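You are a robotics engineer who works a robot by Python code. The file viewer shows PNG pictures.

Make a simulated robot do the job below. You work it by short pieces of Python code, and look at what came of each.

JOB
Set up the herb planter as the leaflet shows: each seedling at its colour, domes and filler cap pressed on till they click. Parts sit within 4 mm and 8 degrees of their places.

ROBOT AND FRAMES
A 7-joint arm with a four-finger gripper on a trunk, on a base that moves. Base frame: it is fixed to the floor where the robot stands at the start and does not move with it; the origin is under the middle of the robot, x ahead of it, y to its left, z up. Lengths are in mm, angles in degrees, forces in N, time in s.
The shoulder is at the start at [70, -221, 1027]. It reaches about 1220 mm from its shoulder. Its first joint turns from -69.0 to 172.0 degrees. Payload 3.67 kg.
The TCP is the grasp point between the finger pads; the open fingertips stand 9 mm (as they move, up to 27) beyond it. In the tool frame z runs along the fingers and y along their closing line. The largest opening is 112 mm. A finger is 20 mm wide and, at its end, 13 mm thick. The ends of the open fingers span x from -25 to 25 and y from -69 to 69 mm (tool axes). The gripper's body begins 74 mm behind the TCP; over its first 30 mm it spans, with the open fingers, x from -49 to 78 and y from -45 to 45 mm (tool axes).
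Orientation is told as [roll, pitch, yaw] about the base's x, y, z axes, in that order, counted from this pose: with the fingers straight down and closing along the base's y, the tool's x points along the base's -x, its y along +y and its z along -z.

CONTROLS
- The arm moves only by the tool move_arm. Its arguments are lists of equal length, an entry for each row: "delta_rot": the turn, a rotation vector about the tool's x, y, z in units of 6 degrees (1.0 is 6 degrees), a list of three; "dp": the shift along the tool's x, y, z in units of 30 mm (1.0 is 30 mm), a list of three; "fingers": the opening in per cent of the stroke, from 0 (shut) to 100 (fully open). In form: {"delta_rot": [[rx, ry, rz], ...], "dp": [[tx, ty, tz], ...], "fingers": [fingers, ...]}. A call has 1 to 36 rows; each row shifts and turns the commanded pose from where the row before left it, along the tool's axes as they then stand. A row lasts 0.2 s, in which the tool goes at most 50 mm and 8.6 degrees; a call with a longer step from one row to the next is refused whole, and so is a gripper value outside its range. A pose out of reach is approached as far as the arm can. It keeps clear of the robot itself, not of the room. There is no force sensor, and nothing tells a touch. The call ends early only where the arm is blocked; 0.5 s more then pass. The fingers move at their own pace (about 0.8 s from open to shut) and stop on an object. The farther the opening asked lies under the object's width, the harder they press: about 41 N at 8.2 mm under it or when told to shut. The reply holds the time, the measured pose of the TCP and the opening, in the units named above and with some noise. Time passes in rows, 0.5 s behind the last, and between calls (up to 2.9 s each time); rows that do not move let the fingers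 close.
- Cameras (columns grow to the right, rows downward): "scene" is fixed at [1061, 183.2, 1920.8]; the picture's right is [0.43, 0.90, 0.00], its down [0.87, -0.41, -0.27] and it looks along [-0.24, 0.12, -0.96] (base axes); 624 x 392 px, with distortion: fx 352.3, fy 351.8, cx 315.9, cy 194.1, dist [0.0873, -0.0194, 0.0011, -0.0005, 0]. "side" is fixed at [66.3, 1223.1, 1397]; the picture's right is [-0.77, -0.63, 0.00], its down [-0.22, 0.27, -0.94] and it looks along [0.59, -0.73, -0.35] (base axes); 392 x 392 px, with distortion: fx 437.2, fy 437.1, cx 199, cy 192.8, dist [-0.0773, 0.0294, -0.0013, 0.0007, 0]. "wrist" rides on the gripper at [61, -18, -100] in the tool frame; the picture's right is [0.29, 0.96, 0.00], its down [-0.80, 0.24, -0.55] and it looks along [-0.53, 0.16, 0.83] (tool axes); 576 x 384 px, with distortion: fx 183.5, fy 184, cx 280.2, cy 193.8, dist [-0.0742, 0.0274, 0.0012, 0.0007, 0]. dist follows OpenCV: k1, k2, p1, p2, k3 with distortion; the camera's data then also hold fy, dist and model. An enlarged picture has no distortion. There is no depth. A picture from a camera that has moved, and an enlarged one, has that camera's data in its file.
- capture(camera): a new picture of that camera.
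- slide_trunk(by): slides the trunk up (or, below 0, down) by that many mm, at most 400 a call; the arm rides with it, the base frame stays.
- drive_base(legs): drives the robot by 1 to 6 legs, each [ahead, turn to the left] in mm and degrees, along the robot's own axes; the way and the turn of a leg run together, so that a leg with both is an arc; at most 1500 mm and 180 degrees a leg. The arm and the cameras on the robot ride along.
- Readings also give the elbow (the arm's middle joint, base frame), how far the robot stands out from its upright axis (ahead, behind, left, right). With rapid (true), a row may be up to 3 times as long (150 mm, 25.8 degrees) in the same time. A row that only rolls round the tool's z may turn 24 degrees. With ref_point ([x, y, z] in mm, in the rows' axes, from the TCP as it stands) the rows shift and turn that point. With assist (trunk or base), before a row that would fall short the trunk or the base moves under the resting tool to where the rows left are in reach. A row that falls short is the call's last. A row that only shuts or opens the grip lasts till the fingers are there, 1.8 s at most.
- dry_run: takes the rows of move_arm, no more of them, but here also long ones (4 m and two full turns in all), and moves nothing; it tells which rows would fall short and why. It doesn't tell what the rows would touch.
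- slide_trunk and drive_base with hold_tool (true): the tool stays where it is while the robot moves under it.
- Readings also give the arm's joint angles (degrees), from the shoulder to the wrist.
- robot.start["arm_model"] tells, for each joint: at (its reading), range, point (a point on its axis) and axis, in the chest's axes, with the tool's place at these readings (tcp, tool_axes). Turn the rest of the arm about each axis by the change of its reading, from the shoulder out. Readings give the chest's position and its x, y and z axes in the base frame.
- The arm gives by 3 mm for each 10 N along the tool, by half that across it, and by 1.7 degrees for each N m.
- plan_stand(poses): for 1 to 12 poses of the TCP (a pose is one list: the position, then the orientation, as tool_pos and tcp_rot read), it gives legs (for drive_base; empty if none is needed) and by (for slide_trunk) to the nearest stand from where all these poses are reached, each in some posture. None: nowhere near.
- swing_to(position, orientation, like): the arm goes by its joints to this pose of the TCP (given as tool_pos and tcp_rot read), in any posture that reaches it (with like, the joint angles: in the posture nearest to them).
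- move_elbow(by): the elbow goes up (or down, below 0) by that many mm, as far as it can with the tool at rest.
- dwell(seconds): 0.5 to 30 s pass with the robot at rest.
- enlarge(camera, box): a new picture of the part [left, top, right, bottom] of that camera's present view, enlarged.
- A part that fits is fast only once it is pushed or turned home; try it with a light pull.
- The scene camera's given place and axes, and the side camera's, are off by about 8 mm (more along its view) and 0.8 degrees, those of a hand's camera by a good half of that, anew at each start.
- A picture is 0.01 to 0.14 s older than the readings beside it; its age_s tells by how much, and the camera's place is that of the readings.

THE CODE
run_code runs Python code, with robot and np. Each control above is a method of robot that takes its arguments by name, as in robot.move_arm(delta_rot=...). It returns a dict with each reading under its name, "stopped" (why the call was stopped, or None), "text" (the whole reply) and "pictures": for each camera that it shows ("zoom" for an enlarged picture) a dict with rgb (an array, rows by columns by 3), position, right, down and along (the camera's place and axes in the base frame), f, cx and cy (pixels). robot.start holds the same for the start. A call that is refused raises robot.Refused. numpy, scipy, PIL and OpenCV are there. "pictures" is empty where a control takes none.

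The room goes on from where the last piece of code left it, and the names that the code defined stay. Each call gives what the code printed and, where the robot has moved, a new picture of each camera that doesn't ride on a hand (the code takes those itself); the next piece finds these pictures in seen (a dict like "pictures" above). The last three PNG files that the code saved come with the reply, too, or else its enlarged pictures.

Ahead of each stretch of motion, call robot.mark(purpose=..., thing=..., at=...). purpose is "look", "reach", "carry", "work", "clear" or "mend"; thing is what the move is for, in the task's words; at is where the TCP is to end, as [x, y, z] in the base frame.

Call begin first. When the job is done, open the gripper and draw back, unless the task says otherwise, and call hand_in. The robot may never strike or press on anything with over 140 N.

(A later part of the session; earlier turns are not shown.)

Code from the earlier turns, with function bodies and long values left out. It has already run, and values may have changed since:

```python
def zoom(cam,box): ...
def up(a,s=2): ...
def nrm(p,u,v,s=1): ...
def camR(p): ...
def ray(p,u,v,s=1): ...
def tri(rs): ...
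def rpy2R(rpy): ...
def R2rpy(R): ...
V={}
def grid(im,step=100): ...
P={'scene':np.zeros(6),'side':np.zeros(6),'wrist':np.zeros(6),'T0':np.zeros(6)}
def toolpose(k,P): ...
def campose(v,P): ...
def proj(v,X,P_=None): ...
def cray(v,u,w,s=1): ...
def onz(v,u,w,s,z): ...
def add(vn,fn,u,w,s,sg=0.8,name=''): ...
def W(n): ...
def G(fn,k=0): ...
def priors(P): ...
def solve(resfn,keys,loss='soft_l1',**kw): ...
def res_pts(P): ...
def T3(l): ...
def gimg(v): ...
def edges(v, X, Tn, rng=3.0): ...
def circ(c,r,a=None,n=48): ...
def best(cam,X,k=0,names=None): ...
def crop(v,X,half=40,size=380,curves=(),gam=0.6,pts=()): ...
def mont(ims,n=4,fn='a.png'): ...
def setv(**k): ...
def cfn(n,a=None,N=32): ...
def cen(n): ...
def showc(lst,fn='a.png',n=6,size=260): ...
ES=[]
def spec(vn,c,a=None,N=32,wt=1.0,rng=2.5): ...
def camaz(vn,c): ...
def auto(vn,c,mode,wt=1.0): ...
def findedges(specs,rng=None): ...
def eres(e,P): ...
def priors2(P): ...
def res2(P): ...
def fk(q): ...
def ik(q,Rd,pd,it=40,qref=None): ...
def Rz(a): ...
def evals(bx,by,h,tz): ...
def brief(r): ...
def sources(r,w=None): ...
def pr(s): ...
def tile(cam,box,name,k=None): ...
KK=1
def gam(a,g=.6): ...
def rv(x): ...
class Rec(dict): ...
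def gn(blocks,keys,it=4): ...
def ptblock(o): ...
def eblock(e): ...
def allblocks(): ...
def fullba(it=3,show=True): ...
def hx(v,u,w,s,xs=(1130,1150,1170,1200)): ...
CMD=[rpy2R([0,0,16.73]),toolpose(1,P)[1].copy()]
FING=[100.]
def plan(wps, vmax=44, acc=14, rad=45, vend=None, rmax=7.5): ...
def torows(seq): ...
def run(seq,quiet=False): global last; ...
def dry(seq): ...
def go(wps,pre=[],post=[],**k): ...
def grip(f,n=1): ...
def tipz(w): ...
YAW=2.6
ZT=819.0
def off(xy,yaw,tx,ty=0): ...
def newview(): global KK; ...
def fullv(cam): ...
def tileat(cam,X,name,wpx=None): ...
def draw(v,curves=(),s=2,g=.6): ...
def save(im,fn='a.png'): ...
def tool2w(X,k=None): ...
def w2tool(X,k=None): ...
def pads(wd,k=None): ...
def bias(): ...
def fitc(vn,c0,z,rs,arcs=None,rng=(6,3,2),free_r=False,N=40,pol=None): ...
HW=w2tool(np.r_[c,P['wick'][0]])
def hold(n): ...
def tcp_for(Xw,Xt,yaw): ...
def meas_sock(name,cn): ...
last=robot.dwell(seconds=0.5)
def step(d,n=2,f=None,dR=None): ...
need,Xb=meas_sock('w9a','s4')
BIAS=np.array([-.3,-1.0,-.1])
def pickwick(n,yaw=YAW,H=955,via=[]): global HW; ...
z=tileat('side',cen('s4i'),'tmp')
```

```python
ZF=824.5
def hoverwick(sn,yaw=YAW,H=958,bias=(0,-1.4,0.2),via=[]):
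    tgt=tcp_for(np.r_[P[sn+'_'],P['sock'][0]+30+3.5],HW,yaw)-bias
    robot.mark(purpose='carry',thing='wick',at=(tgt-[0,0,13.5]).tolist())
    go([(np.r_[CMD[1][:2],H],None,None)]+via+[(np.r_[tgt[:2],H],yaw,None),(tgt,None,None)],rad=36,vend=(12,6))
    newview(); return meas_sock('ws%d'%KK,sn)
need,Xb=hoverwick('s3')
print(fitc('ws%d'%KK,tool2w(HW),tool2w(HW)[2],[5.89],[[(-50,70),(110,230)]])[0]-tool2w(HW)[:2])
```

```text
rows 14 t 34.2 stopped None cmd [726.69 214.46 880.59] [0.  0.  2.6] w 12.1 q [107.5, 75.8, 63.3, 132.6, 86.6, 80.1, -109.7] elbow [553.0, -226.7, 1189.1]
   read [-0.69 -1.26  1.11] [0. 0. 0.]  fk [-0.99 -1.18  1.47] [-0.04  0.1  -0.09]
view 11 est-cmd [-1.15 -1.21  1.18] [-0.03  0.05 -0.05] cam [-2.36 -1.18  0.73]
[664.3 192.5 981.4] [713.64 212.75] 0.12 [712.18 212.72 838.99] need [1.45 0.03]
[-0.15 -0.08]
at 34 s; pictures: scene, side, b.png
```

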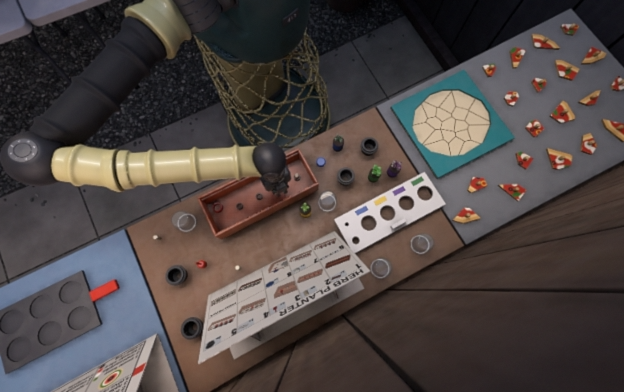

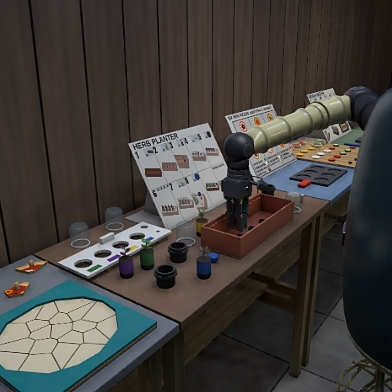

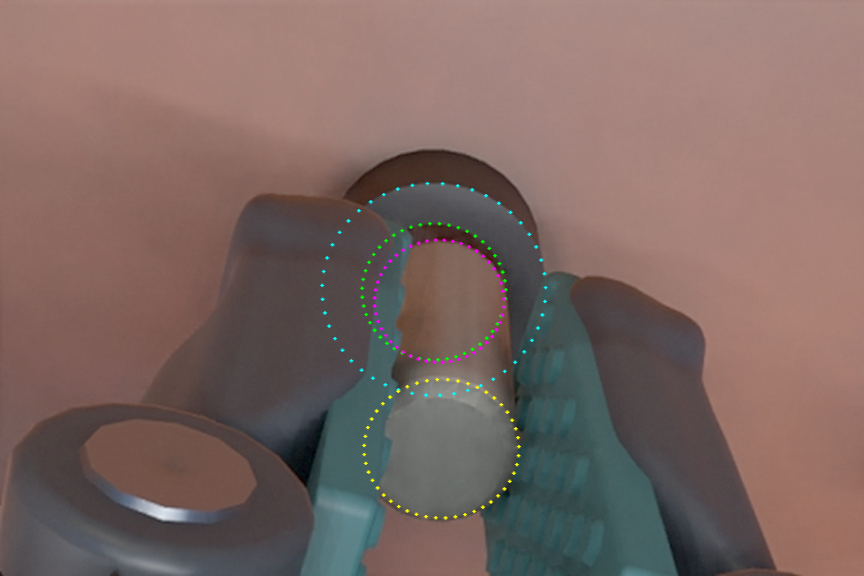

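```python
def enter(dxy,zs):
    return run([(CMD[1]+[dxy[0],dxy[1],-z_],CMD[0].copy(),FING[0]) for z_ in zs])
enter([0.8,0.1],[1.5,4,7.5]); newview(); need,Xb=meas_sock('ws%d'%KK,'s3')
```

```text
rows 3 t 35.1 stopped None cmd [727.49 214.56 873.09] [0.  0.  2.6] w 12.1 q [107.0, 75.5, 62.8, 132.2, 86.0, 79.3, -109.7] elbow [556.8, -225.8, 1185.6]
   read [0.51 0.04 1.01] [0. 0. 0.]  fk [ 0.3  -0.83  1.48] [ 0.02  0.12 -0.12]
view 12 est-cmd [ 0.13 -0.39  1.  ] [ 0.03  0.05 -0.09] cam [-0.99 -0.36  0.  ]
[666.4 193.3 973.1] [713.74 213.45] 0.08 [714.26 213.7  831.31] need [-0.51 -0.24]
at 35 s; pictures: scene, side, b.png
```

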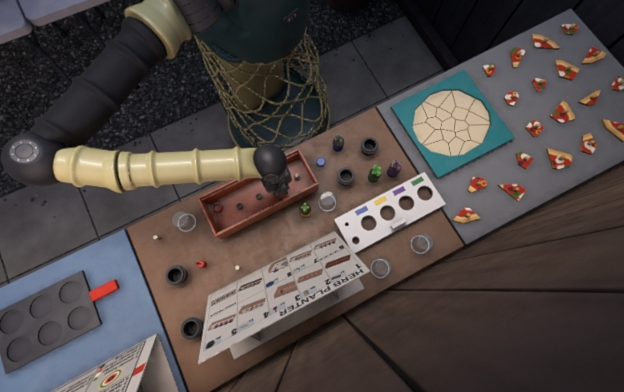

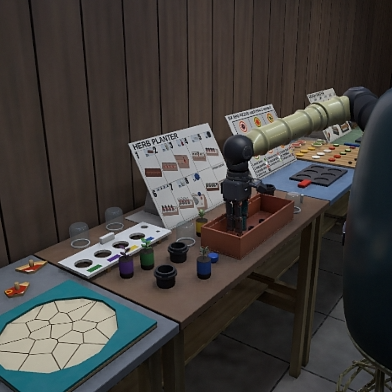

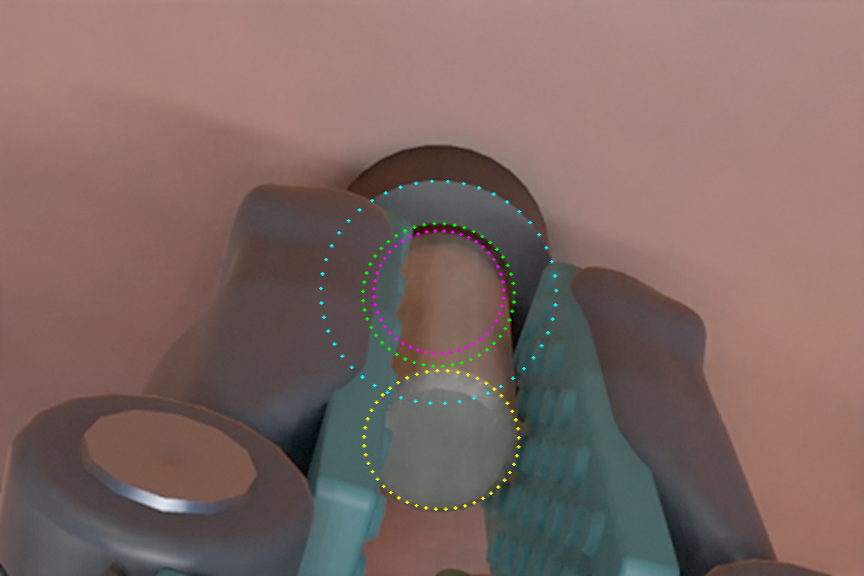

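```python
def seatwick(need,Xb):
    run(step([need[0]*.5,need[1]*.5,ZF-0.4-Xb[2]],2))
    robot.mark(purpose='clear',thing='wick',at=(CMD[1]+[0,0,50]).tolist())
    run(grip(21),quiet=True)
seatwick(need,Xb)
BIAS=np.array([-.7,-1.0,0.1])
def pickwick(n,yaw=YAW,H=955,via=[],op=25):
    global HW
    tgt=np.r_[off(P[n+'_'],yaw,15),P['wick'][0]-14+tipz(12)]-BIAS
    robot.mark(purpose='reach',thing='wick',at=tgt.tolist())
    go([(np.r_[CMD[1][:2],H],None,None)]+via+[(np.r_[tgt[:2],H-10],yaw,op),(tgt,None,None)],rad=40)
    run(grip(5)); newview(); nm='wk%d'%KK; z=tileat('wrist',cen(n),nm)
    c,r_,e=fitc(nm,P[n+'_'],P['wick'][0],[5.89],[[(-50,70),(110,230)]],rng=(12,6,3,2)); HW=w2tool(np.r_[c,P['wick'][0]]); print(c,P[n+'_'],e,'wick top in tool',HW)
    Xw=tool2w(HW); save(draw(z,[circ(Xw,5.87)[0],circ(Xw-[0,0,29],5.87)[0]],1.5),'a.png')
pickwick('w2',YAW-90)
X=np.r_[(P['s3_']+P['s4_'])/2,850]; z=tileat('scene',X,'tmp'); save(draw(z,[circ((*P[n],854),6)[0] for n in('s3_','s4_')]+[cfn('s2o')(P)[0]],1.5),'c.png')
```

```text
rows 2 t 35.9 stopped None cmd [727.24 214.44 865.88] [0.  0.  2.6] w 12.1 q [106.6, 75.3, 62.4, 132.1, 85.4, 78.8, -109.6] elbow [552.7, -225.4, 1188.0]
   read [ 0.66 -1.14  1.12] [-0.1 -0.  -0. ]  fk [ 0.42 -0.41  3.  ] [-0.06  0.09 -0.05]
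rows 23 t 41.7 stopped None cmd [897.19 -11.24 861.36] [  0.    0.  -87.4] w 28.0 q [111.2, 83.4, 58.9, 103.5, 90.0, 80.0, -56.4] elbow [491.8, -262.8, 1170.7]
   read [-1.29 -1.46  0.24] [-0.11  0.2  -0.  ]  fk [-0.12 -2.7  -0.24] [-0.13  0.26 -0.05]
rows 1 t 42.6 stopped None cmd [897.19 -11.24 861.36] [  0.    0.  -87.4] w 12.4 q [111.2, 83.4, 58.9, 103.4, 90.1, 79.9, -56.5] elbow [491.8, -262.8, 1170.7]
   read [-0.89 -1.66  0.34] [-0.01  0.2   0.  ]  fk [ 0.44 -2.87 -0.09] [-0.01  0.22 -0.06]
view 13 est-cmd [-0.4  -2.09  0.35] [-0.02  0.22 -0.  ] cam [-1.08 -1.4   1.28]
[895.98   3.04] [895.81   2.74] 0.31 wick top in tool [16.39 -0.01 12.9 ]
at 43 s; pictures: scene, side, a.png, c.png
```

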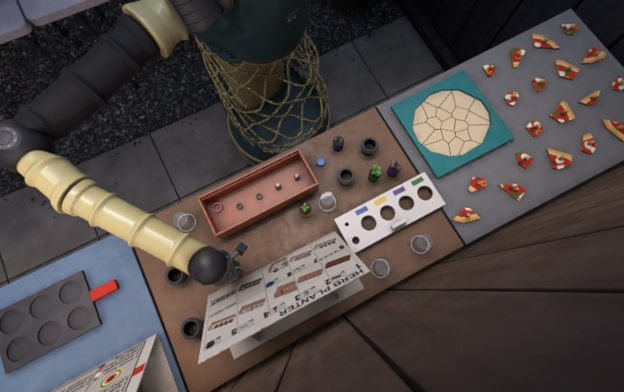

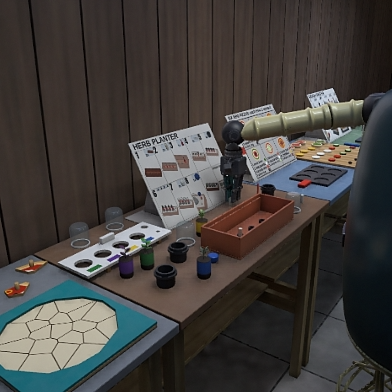

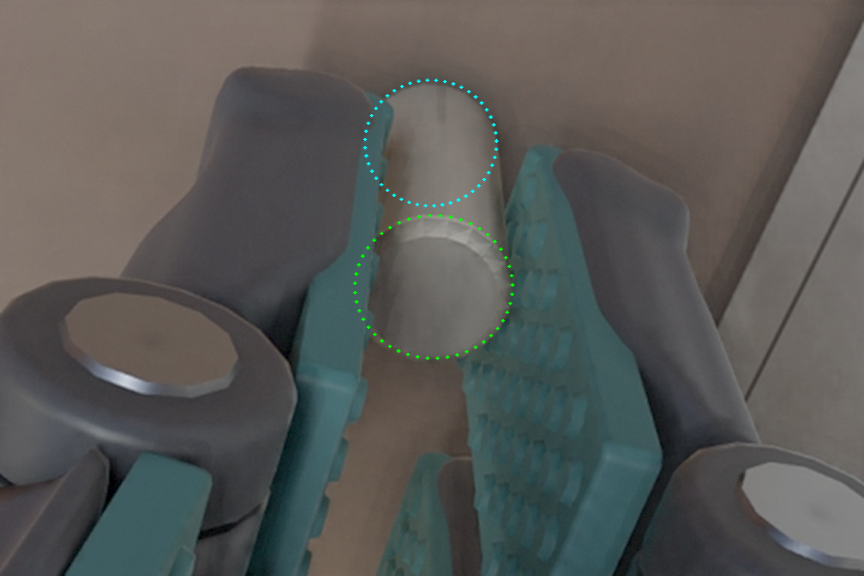

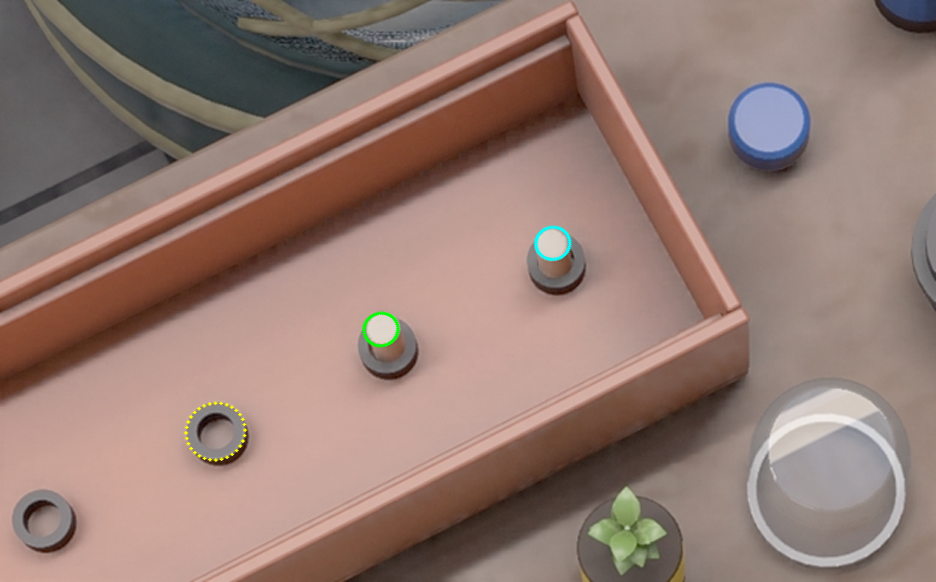

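```python
need,Xb=hoverwick('s2',YAW-90,bias=(-.4,-1.2,1.0))
print(fitc('ws%d'%KK,tool2w(HW),tool2w(HW)[2],[5.89],[[(-50,70),(110,230)]])[0]-tool2w(HW)[:2])
```

```text
rows 15 t 46.3 stopped None cmd [717.68 129.35 879.9 ] [  0.    0.  -87.4] w 12.4 q [115.8, 87.4, 56.4, 133.0, 85.5, 83.4, -30.3] elbow [460.6, -279.3, 1155.6]
   read [ 0.02 -1.35  0.7 ] [ 0.1  0.  -0.1]  fk [ 0.6 -1.2  0.3] [ 0.14 -0.03 -0.07]
view 14 est-cmd [ 0.04 -1.46  0.32] [ 0.1   0.   -0.07] cam [-1.04 -2.18 -0.38]
[695.8 187.2 979.6] [716.86 143.87] 0.09 [716.98 144.34 837.35] need [-0.12 -0.47]
[-0.03 -0.  ]
at 46 s; pictures: scene, side, b.png
```

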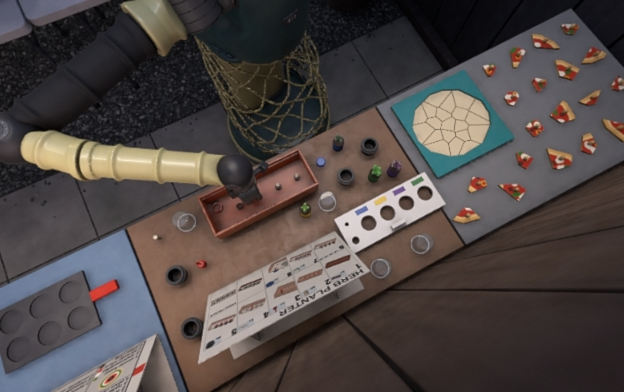

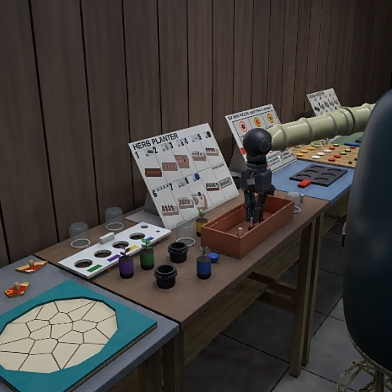

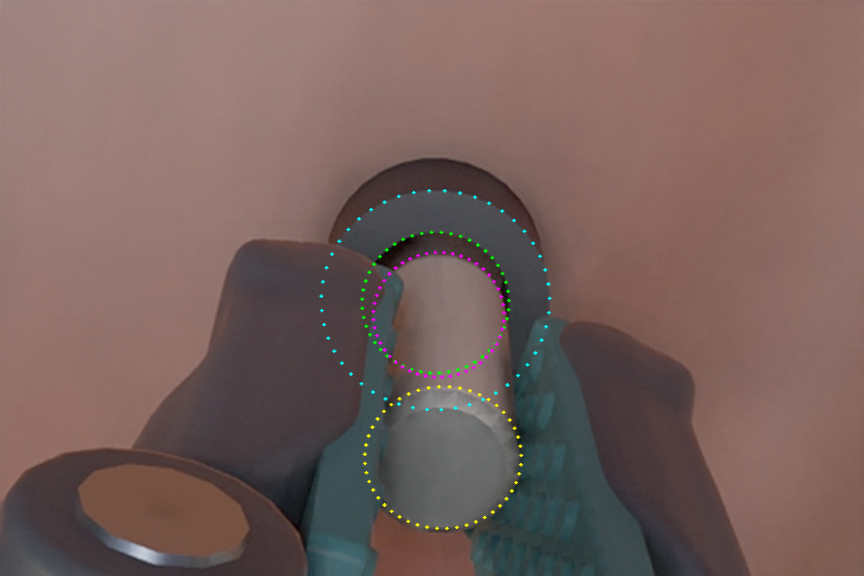

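```python
enter([-0.5,-0.4],[1.5,4,7]); newview(); need,Xb=meas_sock('ws%d'%KK,'s2')
ez=last['tool_pos'][2]-CMD[1][2]; dv=fitc('ws%d'%KK,tool2w(HW),tool2w(HW)[2],[5.89],[[(-50,70),(110,230)]])[0]-tool2w(HW)[:2]; print(ez,dv)
if ez<2 and np.linalg.norm(dv)<.5 and np.linalg.norm(need)<1:
    seatwick(need,Xb); BIAS=np.array([-.5,-1.5,0.2]); pickwick('w1',YAW-90)
```

```text
rows 3 t 47.1 stopped None cmd [717.18 128.95 872.9 ] [  0.    0.  -87.4] w 12.4 q [115.4, 87.4, 55.9, 133.0, 84.8, 82.7, -30.3] elbow [460.6, -279.3, 1155.6]
   read [ 0.02 -2.45 -0.1 ] [ 0.1 -0.1 -0. ]  fk [ 0.69 -1.14  0.77] [ 0.17 -0.11  0.  ]
view 15 est-cmd [-0.05 -1.6   0.44] [ 0.11 -0.1  -0.  ] cam [-1.68 -0.85  0.86]
[694.4 188.1 973.8] [716.74 144.03] 0.07 [716.45 143.81 830.47] need [0.29 0.22]
-0.10395385043102578 [-0.12 -0.06]
rows 2 t 47.7 stopped None cmd [717.33 129.06 866.53] [  0.    0.  -87.4] w 12.4 q [115.0, 87.2, 55.5, 132.9, 84.3, 82.1, -30.2] elbow [463.1, -279.6, 1162.2]
   read [ 0.17 -0.46  1.57] [0.1 0.  0. ]  fk [ 0.62 -0.75  1.6 ] [ 0.12 -0.1   0.04]
rows 17 t 52.8 stopped None cmd [ 707.27 -196.78  861.26] [  0.    0.  -87.4] w 27.7 q [120.7, 116.4, 63.1, 115.2, 77.9, 96.4, -74.8] elbow [237.6, -302.0, 1038.3]
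   read [-1.57 -0.72 -0.66] [-0.39 -0.12  0.1 ]  fk [-2.08  0.36  0.02] [-0.31 -0.25  0.14]
rows 1 t 54.0 stopped None cmd [ 707.27 -196.78  861.26] [  0.    0.  -87.4] w 12.1 q [120.7, 116.4, 62.8, 114.3, 78.2, 96.0, -75.5] elbow [237.6, -302.0, 1038.3]
   read [-1.37 -0.32 -1.56] [ 0.  -0.1  0.1]  fk [-1.47 -1.37 -1.21] [-0.05 -0.12  0.07]
view 16 est-cmd [-1.75 -0.9  -1.54] [-0.04 -0.09  0.1 ] cam [-3.08 -1.12 -2.16]
[ 705.1  -183.82] [ 706.09 -183.29] 0.4 wick top in tool [13.87  0.22 10.9 ]
at 54 s; pictures: scene, side, b.png, a.png
```

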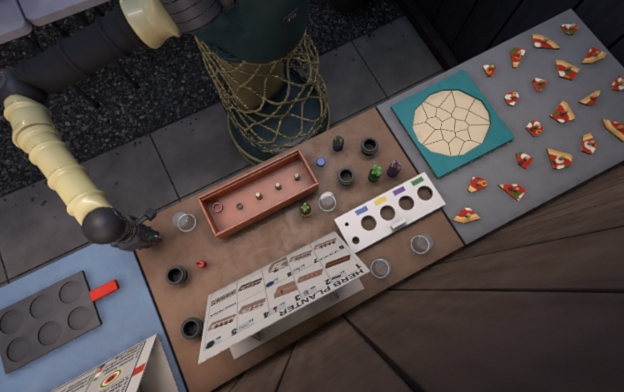

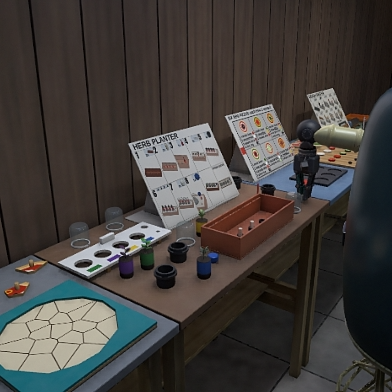

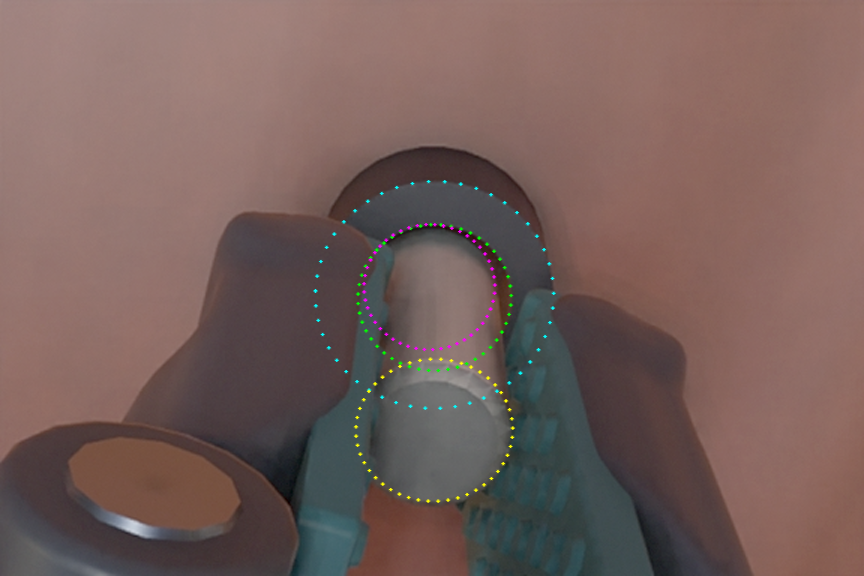

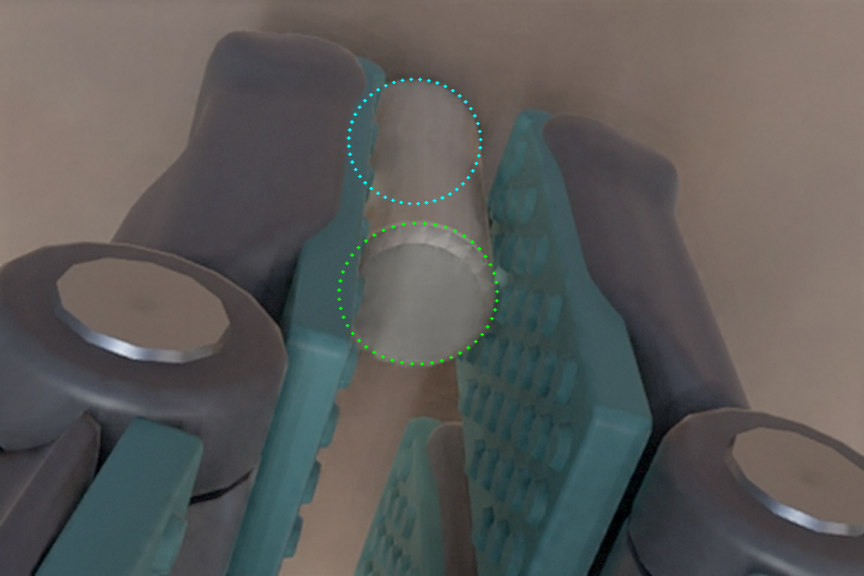

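```python
need,Xb=hoverwick('s1',YAW-90,bias=(-.2,-1.0,0.5),H=962)
print(fitc('ws%d'%KK,tool2w(HW),tool2w(HW)[2],[5.89],[[(-50,70),(110,230)]])[0]-tool2w(HW)[:2])
```

```text
rows 16 t 58.3 stopped None cmd [720.18  63.74 878.4 ] [  0.    0.  -87.4] w 12.1 q [114.3, 95.1, 59.5, 130.7, 84.2, 86.7, -39.6] elbow [403.6, -298.8, 1131.1]
   read [ 0.52 -1.14 -0.4 ] [-0.1 -0.   0.1]  fk [-0.87 -0.94 -0.27] [-0.09 -0.03  0.05]
view 17 est-cmd [-0.27 -0.84 -0.33] [-0.1  -0.04  0.08] cam [-0.66 -0.01 -0.34]
[698.3 124.  977.9] [719.55  76.34] 0.08 [719.51  76.7  837.14] need [ 0.04 -0.36]
[-0.22  0.09]
at 58 s; pictures: scene, side, b.png
```

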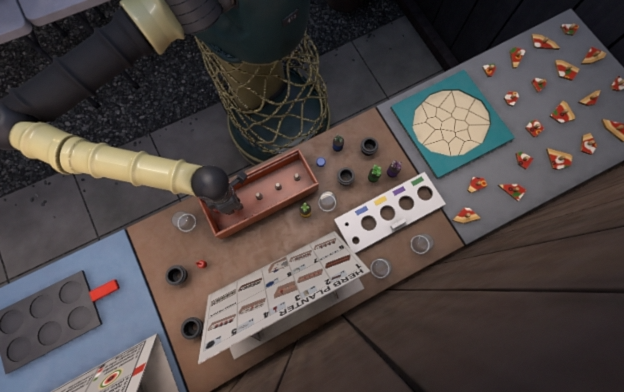

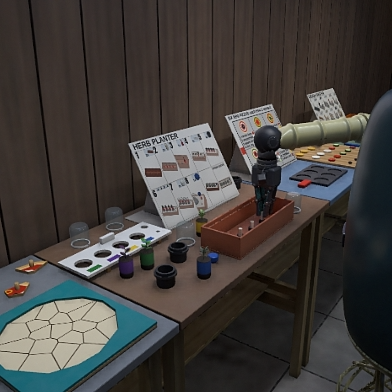

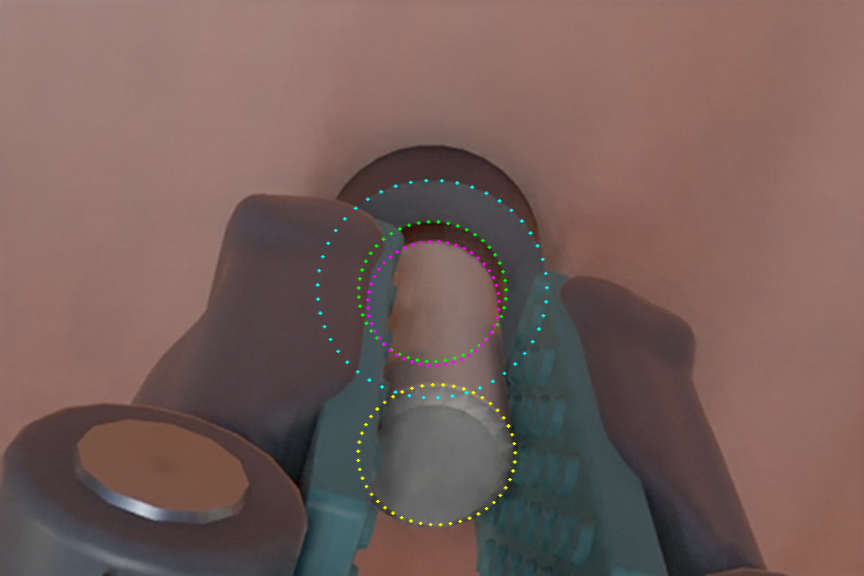

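```python
enter([0.0,-0.25],[1.5,4,7]); newview(); need,Xb=meas_sock('ws%d'%KK,'s1')
ez=last['tool_pos'][2]-CMD[1][2]; dv=fitc('ws%d'%KK,tool2w(HW),tool2w(HW)[2],[5.89],[[(-50,70),(110,230)]])[0]-tool2w(HW)[:2]; print(ez,dv)
if ez<2 and np.linalg.norm(dv)<.6 and np.linalg.norm(need)<1:
    seatwick(need,Xb)
ft,e=T3([('Sa',487,581,2),('Dc',563,199,3)]); print(ft,e)
X=np.r_[ft[:2],850]
ims=[crop(V[best(c,X)],X,50,500,curves=[circ(np.r_[ft[:2],z_],r_,n=24)[0] for z_,r_ in[(ft[2],3),(853,11),(818.5,11)]]) for c in('scene','side')]
z=tileat('wrist',cen('ringi'),'tmp'); ims.append(crop(z,cen('ringi'),40,500,curves=[cfn('ringi')(P)[0]]))
mont(ims,3)
```

```text
rows 3 t 59.2 stopped None cmd [720.18  63.49 871.4 ] [  0.    0.  -87.4] w 12.1 q [114.0, 95.1, 59.1, 130.7, 83.8, 86.2, -39.6] elbow [403.6, -298.8, 1131.1]
   read [ 0.42 -0.89  1.  ] [-0.1 -0.1  0.1]  fk [-1.67 -0.78  1.64] [-0.1   0.04  0.09]
view 18 est-cmd [-0.75 -0.68  1.29] [-0.12 -0.04  0.07] cam [-1.22 -0.06  1.18]
[697.9 123.8 972.4] [719.2   76.18] 0.0 [719.04  76.59 831.76] need [ 0.16 -0.42]
1.002454305869037 [0.01 0.  ]
rows 2 t 60.1 stopped None cmd [720.26  63.29 863.73] [  0.    0.  -87.4] w 12.1 q [113.7, 95.0, 58.5, 130.5, 83.3, 85.4, -39.7] elbow [404.0, -294.6, 1128.5]
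   read [-0.86  0.61  1.77] [-0.1 -0.   0.1]  fk [-1.45 -0.64  3.22] [-0.05 -0.    0.14]
[839.03 -89.67 890.4 ] [0. 0.]
at 61 s; pictures: scene, side, b.png, a.png
```

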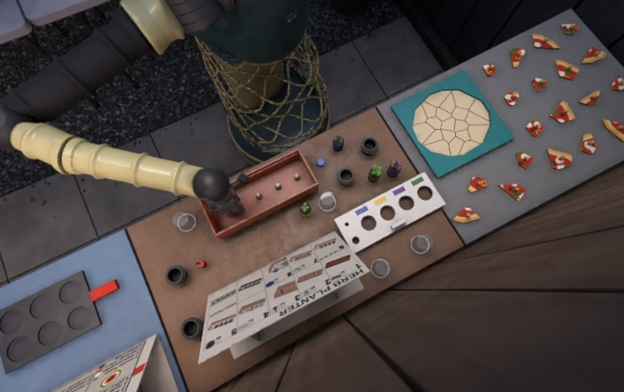

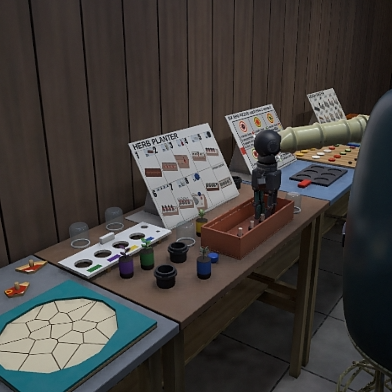

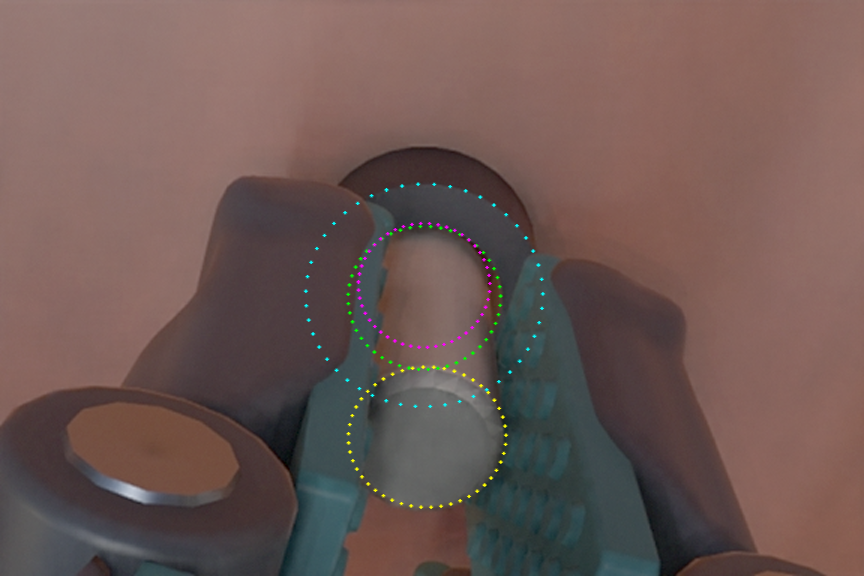

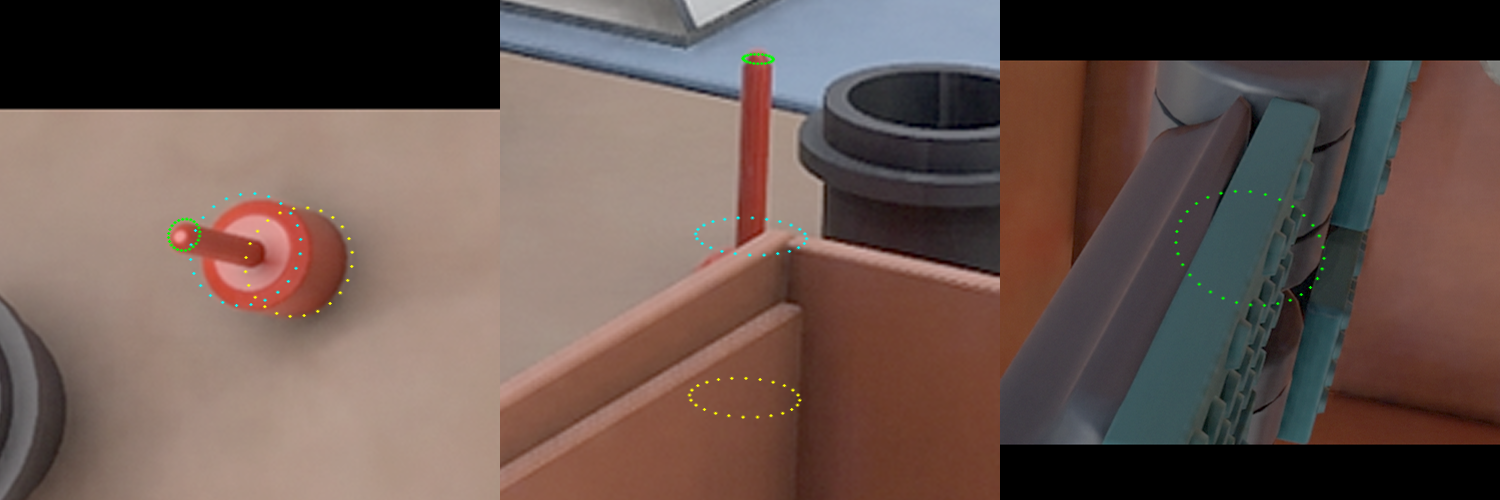

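```python
P['fl_']=np.array([839.2,-89.9])
BIAS=np.array([-.8,-1.2,0.0]); tgt=np.r_[off(P['fl_'],YAW,15),875+tipz(6)]-BIAS
robot.mark(purpose='reach',thing='float',at=tgt.tolist())
go([(np.r_[CMD[1][:2],950],None,None),(np.r_[tgt[:2],962],YAW,21),(tgt,None,None)],rad=30)
w=newview(); X=np.r_[P['fl_'],850]; z=tileat('wrist',X,'wfl0')
save(draw(z,[circ(np.r_[P['fl_'],z_],r_,n=32)[0] for z_,r_ in[(889.5,3),(845,11),(819.5,11)]],2),'a.png')
```

```text
rows 23 t 66.7 stopped None cmd [854.98 -88.02 901.07] [0.  0.  2.6] w 23.6 q [118.8, 93.3, 59.4, 106.4, 87.7, 88.6, -152.2] elbow [419.9, -291.5, 1138.9]
   read [-0.38 -1.18 -0.17] [ 0.11 -0.2  -0.1 ]  fk [-1.39 -0.2   0.08] [ 0.18 -0.1  -0.13]
view 19 est-cmd [-1.02 -0.68 -0.07] [ 0.15 -0.18 -0.15] cam [-1.58 -0.62 -0.17]
at 67 s; pictures: scene, side, a.png
```

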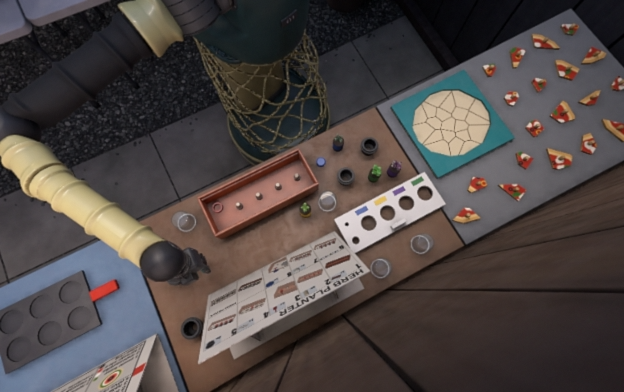

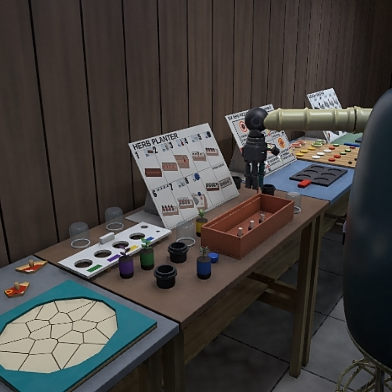

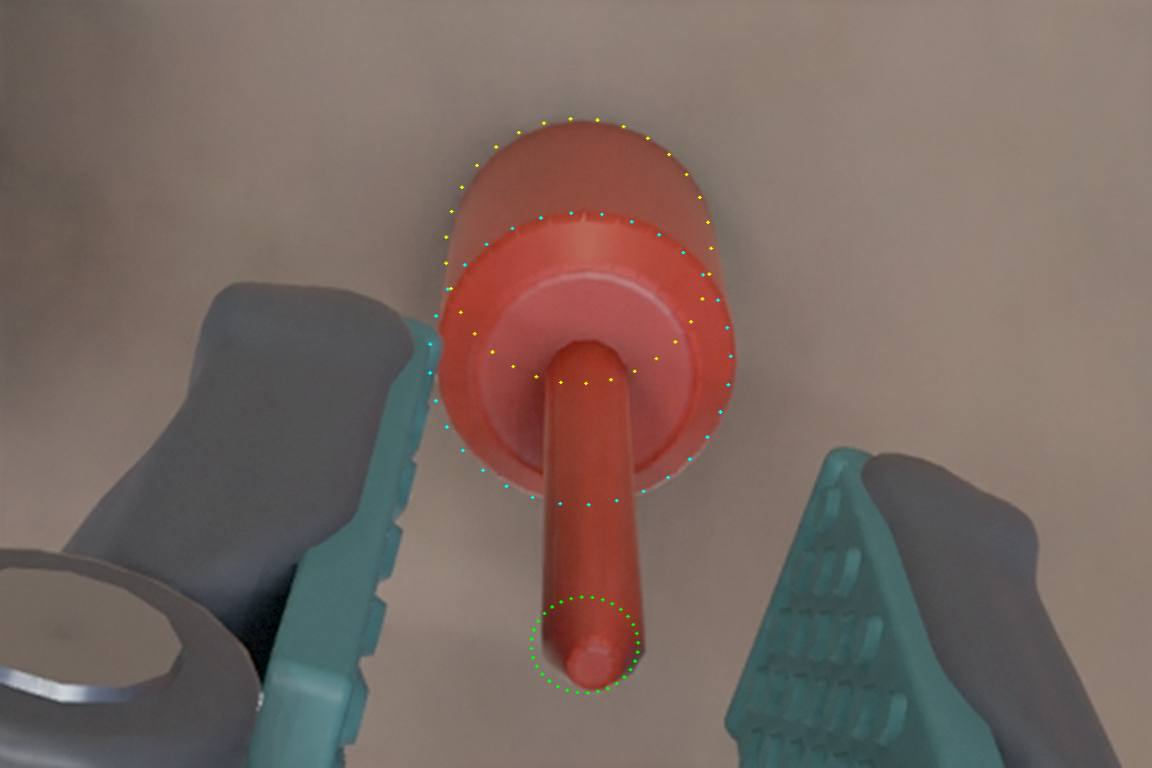

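```python
c,r_,e=fitc('wfl0',P['fl_'],[844.8,820.0],[11,10.8],[[(-150,150)],[(-70,70)]],free_r=False); print(c,r_,e, w2tool(np.r_[c,ZT]))
c,r_,e=fitc('wfl0',c,[844.8],[11],[[(-150,150)]],free_r=True); print(c,r_,e)
run(grip(1)); newview(); z=tileat('wrist',X,'wfl1')
c1,r_,e=fitc('wfl1',c,[844.8],[11],[[(-55,100)]],rng=(10,5,2)); print(c1,e)
c2,r_,e=fitc('wfl1',c,[820],[10.8],[[(-70,70)]],rng=(10,5,2)); print(c2,e)
save(draw(z,[circ(np.r_[c1,z_],r_,n=32)[0] for z_,r_ in[(889.5,3),(844.8,11),(820,10.8)]],2),'a.png')
```

```text
[838.92 -89.57] [11.  10.8] 0.42 [15.32 -0.43 81.95]
[838.91 -89.57] [10.94] 0.1
rows 1 t 68.1 stopped None cmd [854.98 -88.02 901.07] [0.  0.  2.6] w 6.2 q [118.7, 93.3, 59.3, 105.7, 88.0, 88.3, -153.0] elbow [418.3, -294.6, 1136.6]
   read [ 0.02 -1.58 -0.07] [ 0.2  -0.09 -0.1 ]  fk [-0.53 -1.52  1.85] [ 0.27 -0.09 -0.03]
view 20 est-cmd [-0.4  -1.32  0.14] [ 0.23 -0.09 -0.07] cam [-0.99 -0.41 -2.89]
[839.23 -89.94] 0.14
[839.09 -89.93] 0.22
at 68 s; pictures: scene, side, a.png
```

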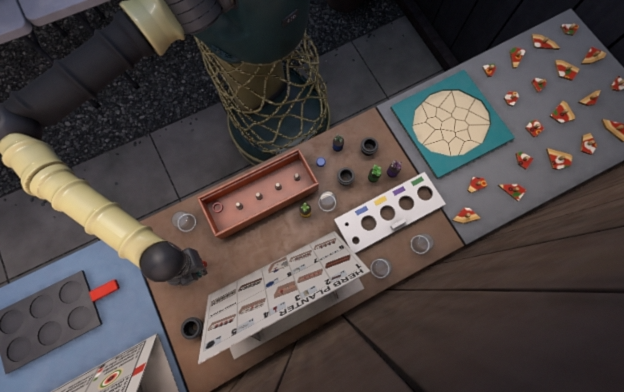

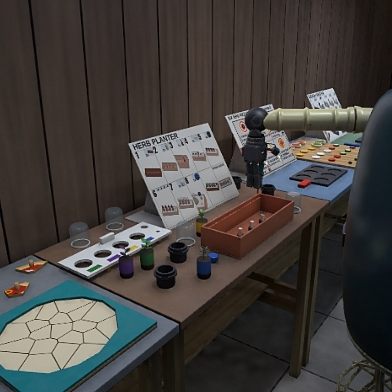

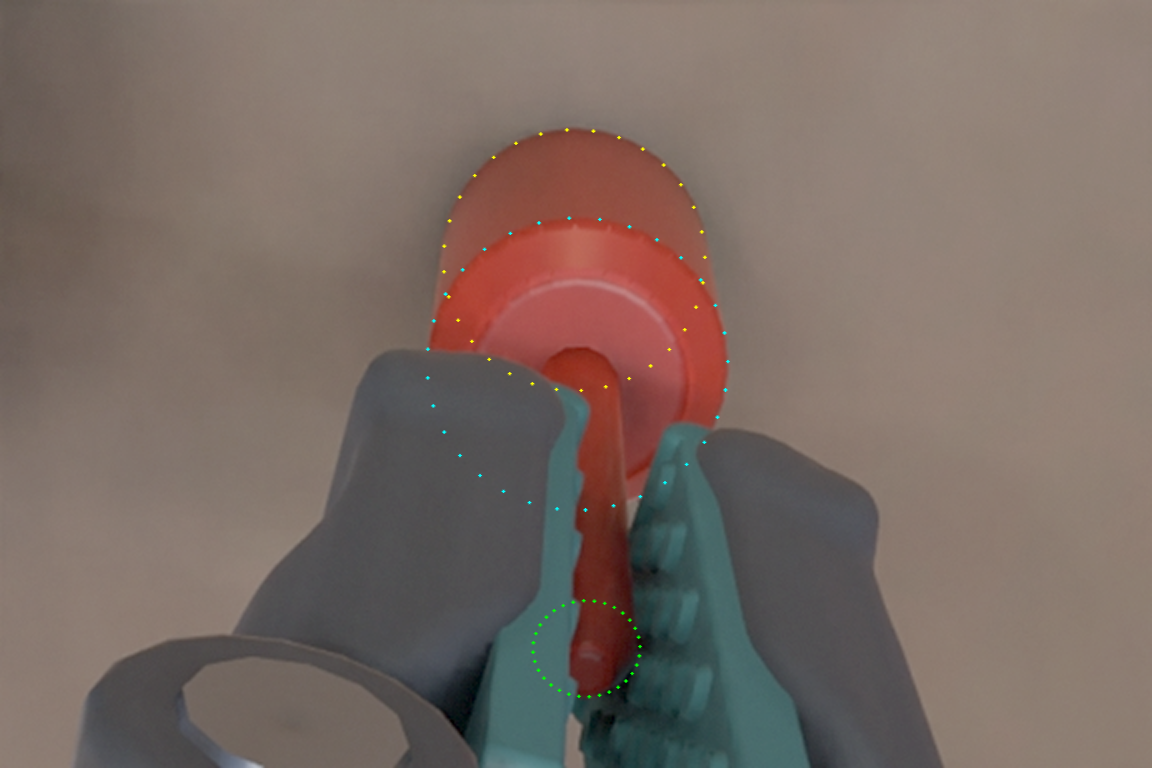

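```python
HF=w2tool(np.r_[c2,ZT-.5]); HFs=w2tool(np.r_[c1,844.8]); print(HF,HFs)
tgt=tcp_for(np.r_[P['ring_'],834.5+6],HF,YAW)-[-.3,-1,0.3]
robot.mark(purpose='carry',thing='float',at=(tgt-[0,0,16]).tolist())
go([(np.r_[CMD[1][:2],1000],None,None),(np.r_[tgt[:2],1000],None,None),(tgt,None,None)],rad=30,vend=(12,6))
newview(); z=tileat('wrist',cen('ringi'),'wfl2')
save(draw(z,[cfn('ringi')(P)[0],cfn('ringo')(P)[0],circ(tool2w(HFs),11)[0],circ(tool2w(HF-[0,0,1.5]),10.8)[0]],2),'a.png')
```

```text
[15.64 -0.24 82.68] [15.46 -0.15 56.38]
rows 15 t 71.7 stopped None cmd [709.54  14.91 922.88] [0.  0.  2.6] w 6.2 q [119.3, 102.1, 63.2, 130.4, 86.7, 95.1, -136.2] elbow [349.9, -308.3, 1103.4]
   read [-1.54 -2.21  1.92] [ 0.21 -0.19 -0.1 ]  fk [-1.88 -2.6  -0.54] [ 0.14 -0.18 -0.14]
view 21 est-cmd [-1.87 -2.23  0.42] [ 0.19 -0.23 -0.13] cam [-2.51 -1.52 -0.65]
at 72 s; pictures: scene, side, a.png
```

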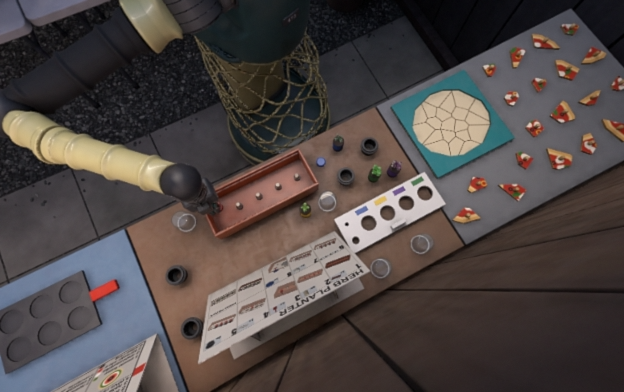

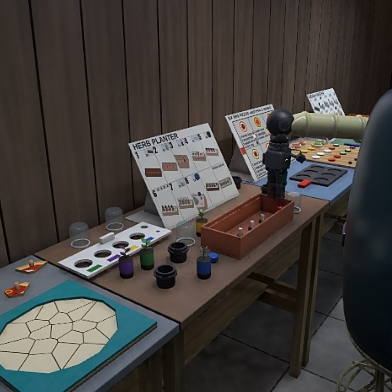

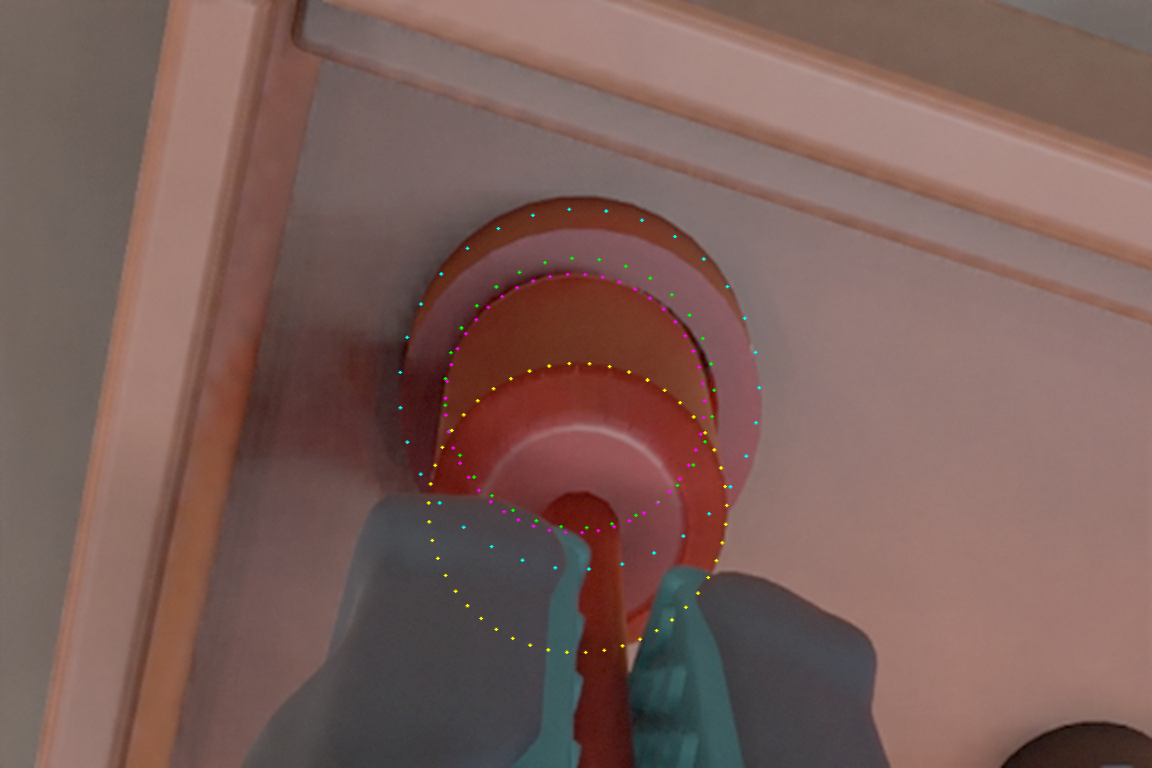

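```python
cb,rb,e=fitc('wfl2',P['ring_'],[824.5],[15.6],[[(-65,65)]],rng=(6,3,2)); print('base',cb,e)
for zz in(834.5,836.5,838.5):
    c,r_,e=fitc('wfl2',P['ring_']+[1.6,.5],[zz],[15.6],[[(-110,120)]],rng=(6,3,2),free_r=True)
    vs=best('scene',cen('ringi')); cs,rs_,es=fitc(vs,P['ring_'],[zz,zz],[11.7,15.6],None,rng=(3,2)); print(zz,c,r_,e,'scene',cs,es)
z=tileat('wrist',cen('s1o'),'wfl3'); print('s1',fitc('wfl3',P['s1_'],P['sock'][0],[10.49],[[(-90,90)]],rng=(10,5,2)),P['s1_'])
print('float bottom',tool2w(HF))
save(draw(z,[circ(np.r_[P['_c'],834.5],10.49)[0]],1.5))
```

```text
base [694.7   13.44] 0.1
834.5 [695.2   13.64] [15.74] 0.08 scene [693.62  12.95] 0.11
836.5 [694.61  13.41] [15.57] 0.08 scene [694.29  13.28] 0.14
838.5 [694.02  13.17] [15.4] 0.08 scene [694.96  13.6 ] 0.13
s1 (array([719.87,  77.05]), array([10.49]), 0.08) [719.57  76.61]
float bottom [692.39  12.04 840.56]
at 72 s; pictures: a.png
```

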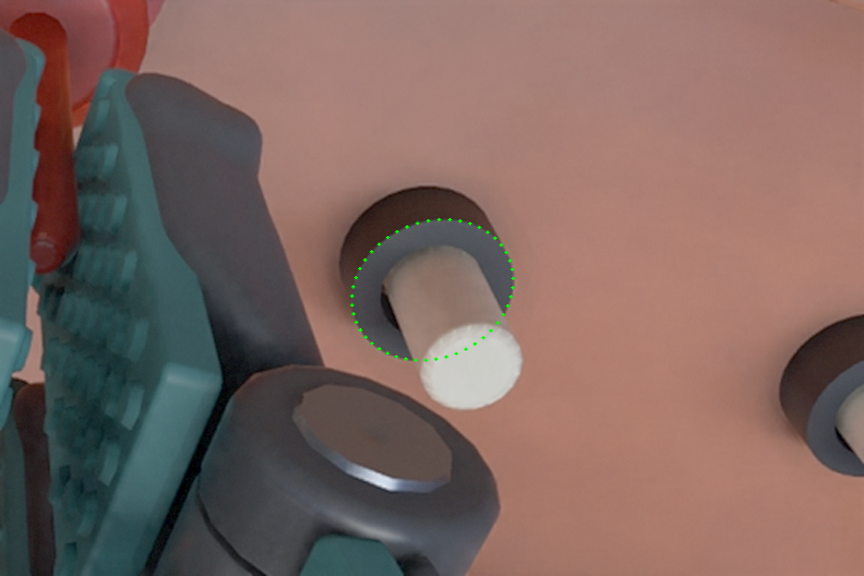

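```python
P['ringp']=np.array([836.5,11.75,15.57]); P['ring_']=np.array([694.3,13.25])
ES[:]=[e for e in ES if not e['name'].startswith('ring')]
def meas_ring():
    newview(); nm='wr%d'%KK; z=tileat('wrist',cen('ringi'),nm)
    c,r_,e=fitc(nm,P['ring_'],[836.5,824.5],[15.57,15.57],[[(-110,120)],[(-60,60)]],rng=(8,4,2)); Xb=tool2w(HF); print(c,e,Xb,'need',c-Xb[:2])
    dv=fitc(nm,tool2w(HFs),[tool2w(HFs)[2]],[11],[[(-55,100)]],rng=(6,3,2))[0]-tool2w(HFs)[:2]; print('slip',dv)
    save(draw(z,[circ(np.r_[c,836.5],11.75)[0],circ(np.r_[c,836.5],15.57)[0],circ(tool2w(HFs),11)[0],circ(tool2w(HF-[0,0,1.5]),10.8)[0]],1.5),'a.png')
    return c-Xb[:2],Xb
run(step([1.5,0.9,-2.8],2)); need,Xb=meas_ring()
```

```text
rows 2 t 72.4 stopped None cmd [711.04  15.81 920.08] [0.  0.  2.6] w 6.2 q [119.2, 101.8, 62.8, 130.2, 86.6, 94.6, -136.1] elbow [352.6, -302.7, 1101.8]
   read [-1.54 -2.71  1.92] [ 0.21 -0.19 -0.1 ]  fk [-1.51 -2.03 -0.67] [ 0.22 -0.13 -0.14]
view 22 est-cmd [-1.53 -2.13  0.39] [ 0.17 -0.19 -0.11] cam [-1.55 -1.19 -0.57]
[694.47  13.09] 0.16 [694.17  13.01 837.73] need [0.3  0.09]
slip [-0.   0.1]
at 72 s; pictures: scene, side, a.png
```

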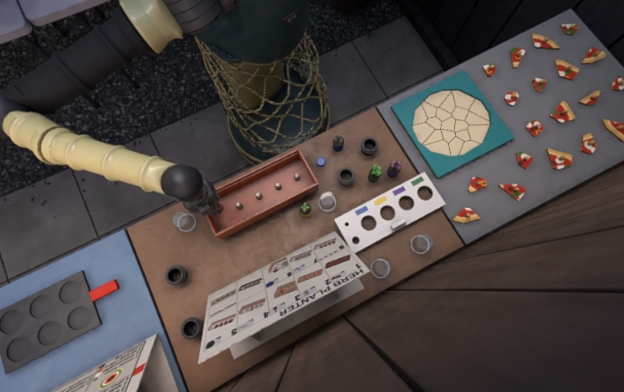

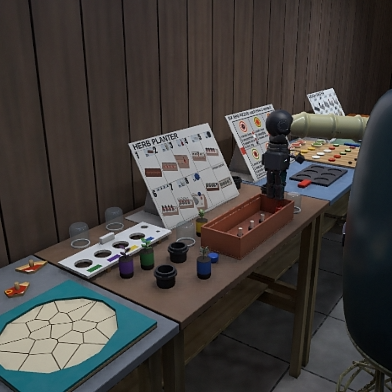

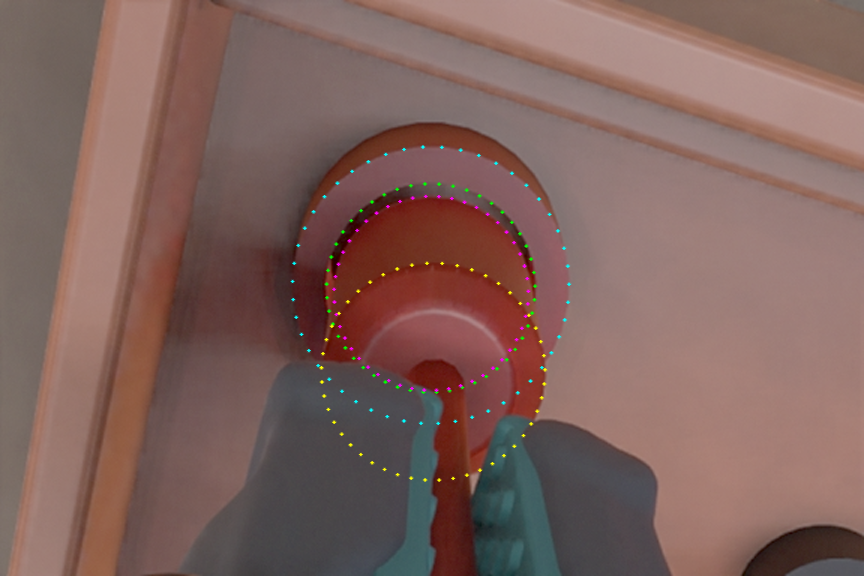

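```python
enter([0.1,0.0],[2,5,9,12,13.3]); need,Xb=meas_ring()
```

```text
rows 5 t 73.6 stopped None cmd [711.14  15.81 906.78] [0.  0.  2.6] w 6.2 q [118.5, 101.8, 61.7, 130.0, 85.5, 93.2, -136.3] elbow [349.7, -308.5, 1104.7]
   read [-0.64 -2.91 -0.08] [ 0.2  -0.09 -0.1 ]  fk [-0.86 -2.79 -0.19] [ 0.15 -0.12 -0.11]
view 23 est-cmd [-0.92 -2.71 -0.09] [ 0.2  -0.12 -0.11] cam [-1.63 -2.15  0.07]
[694.74  12.67] 0.23 [694.77  12.47 823.97] need [-0.03  0.2 ]
slip [-0.04  0.06]
at 74 s; pictures: scene, side, a.png
```

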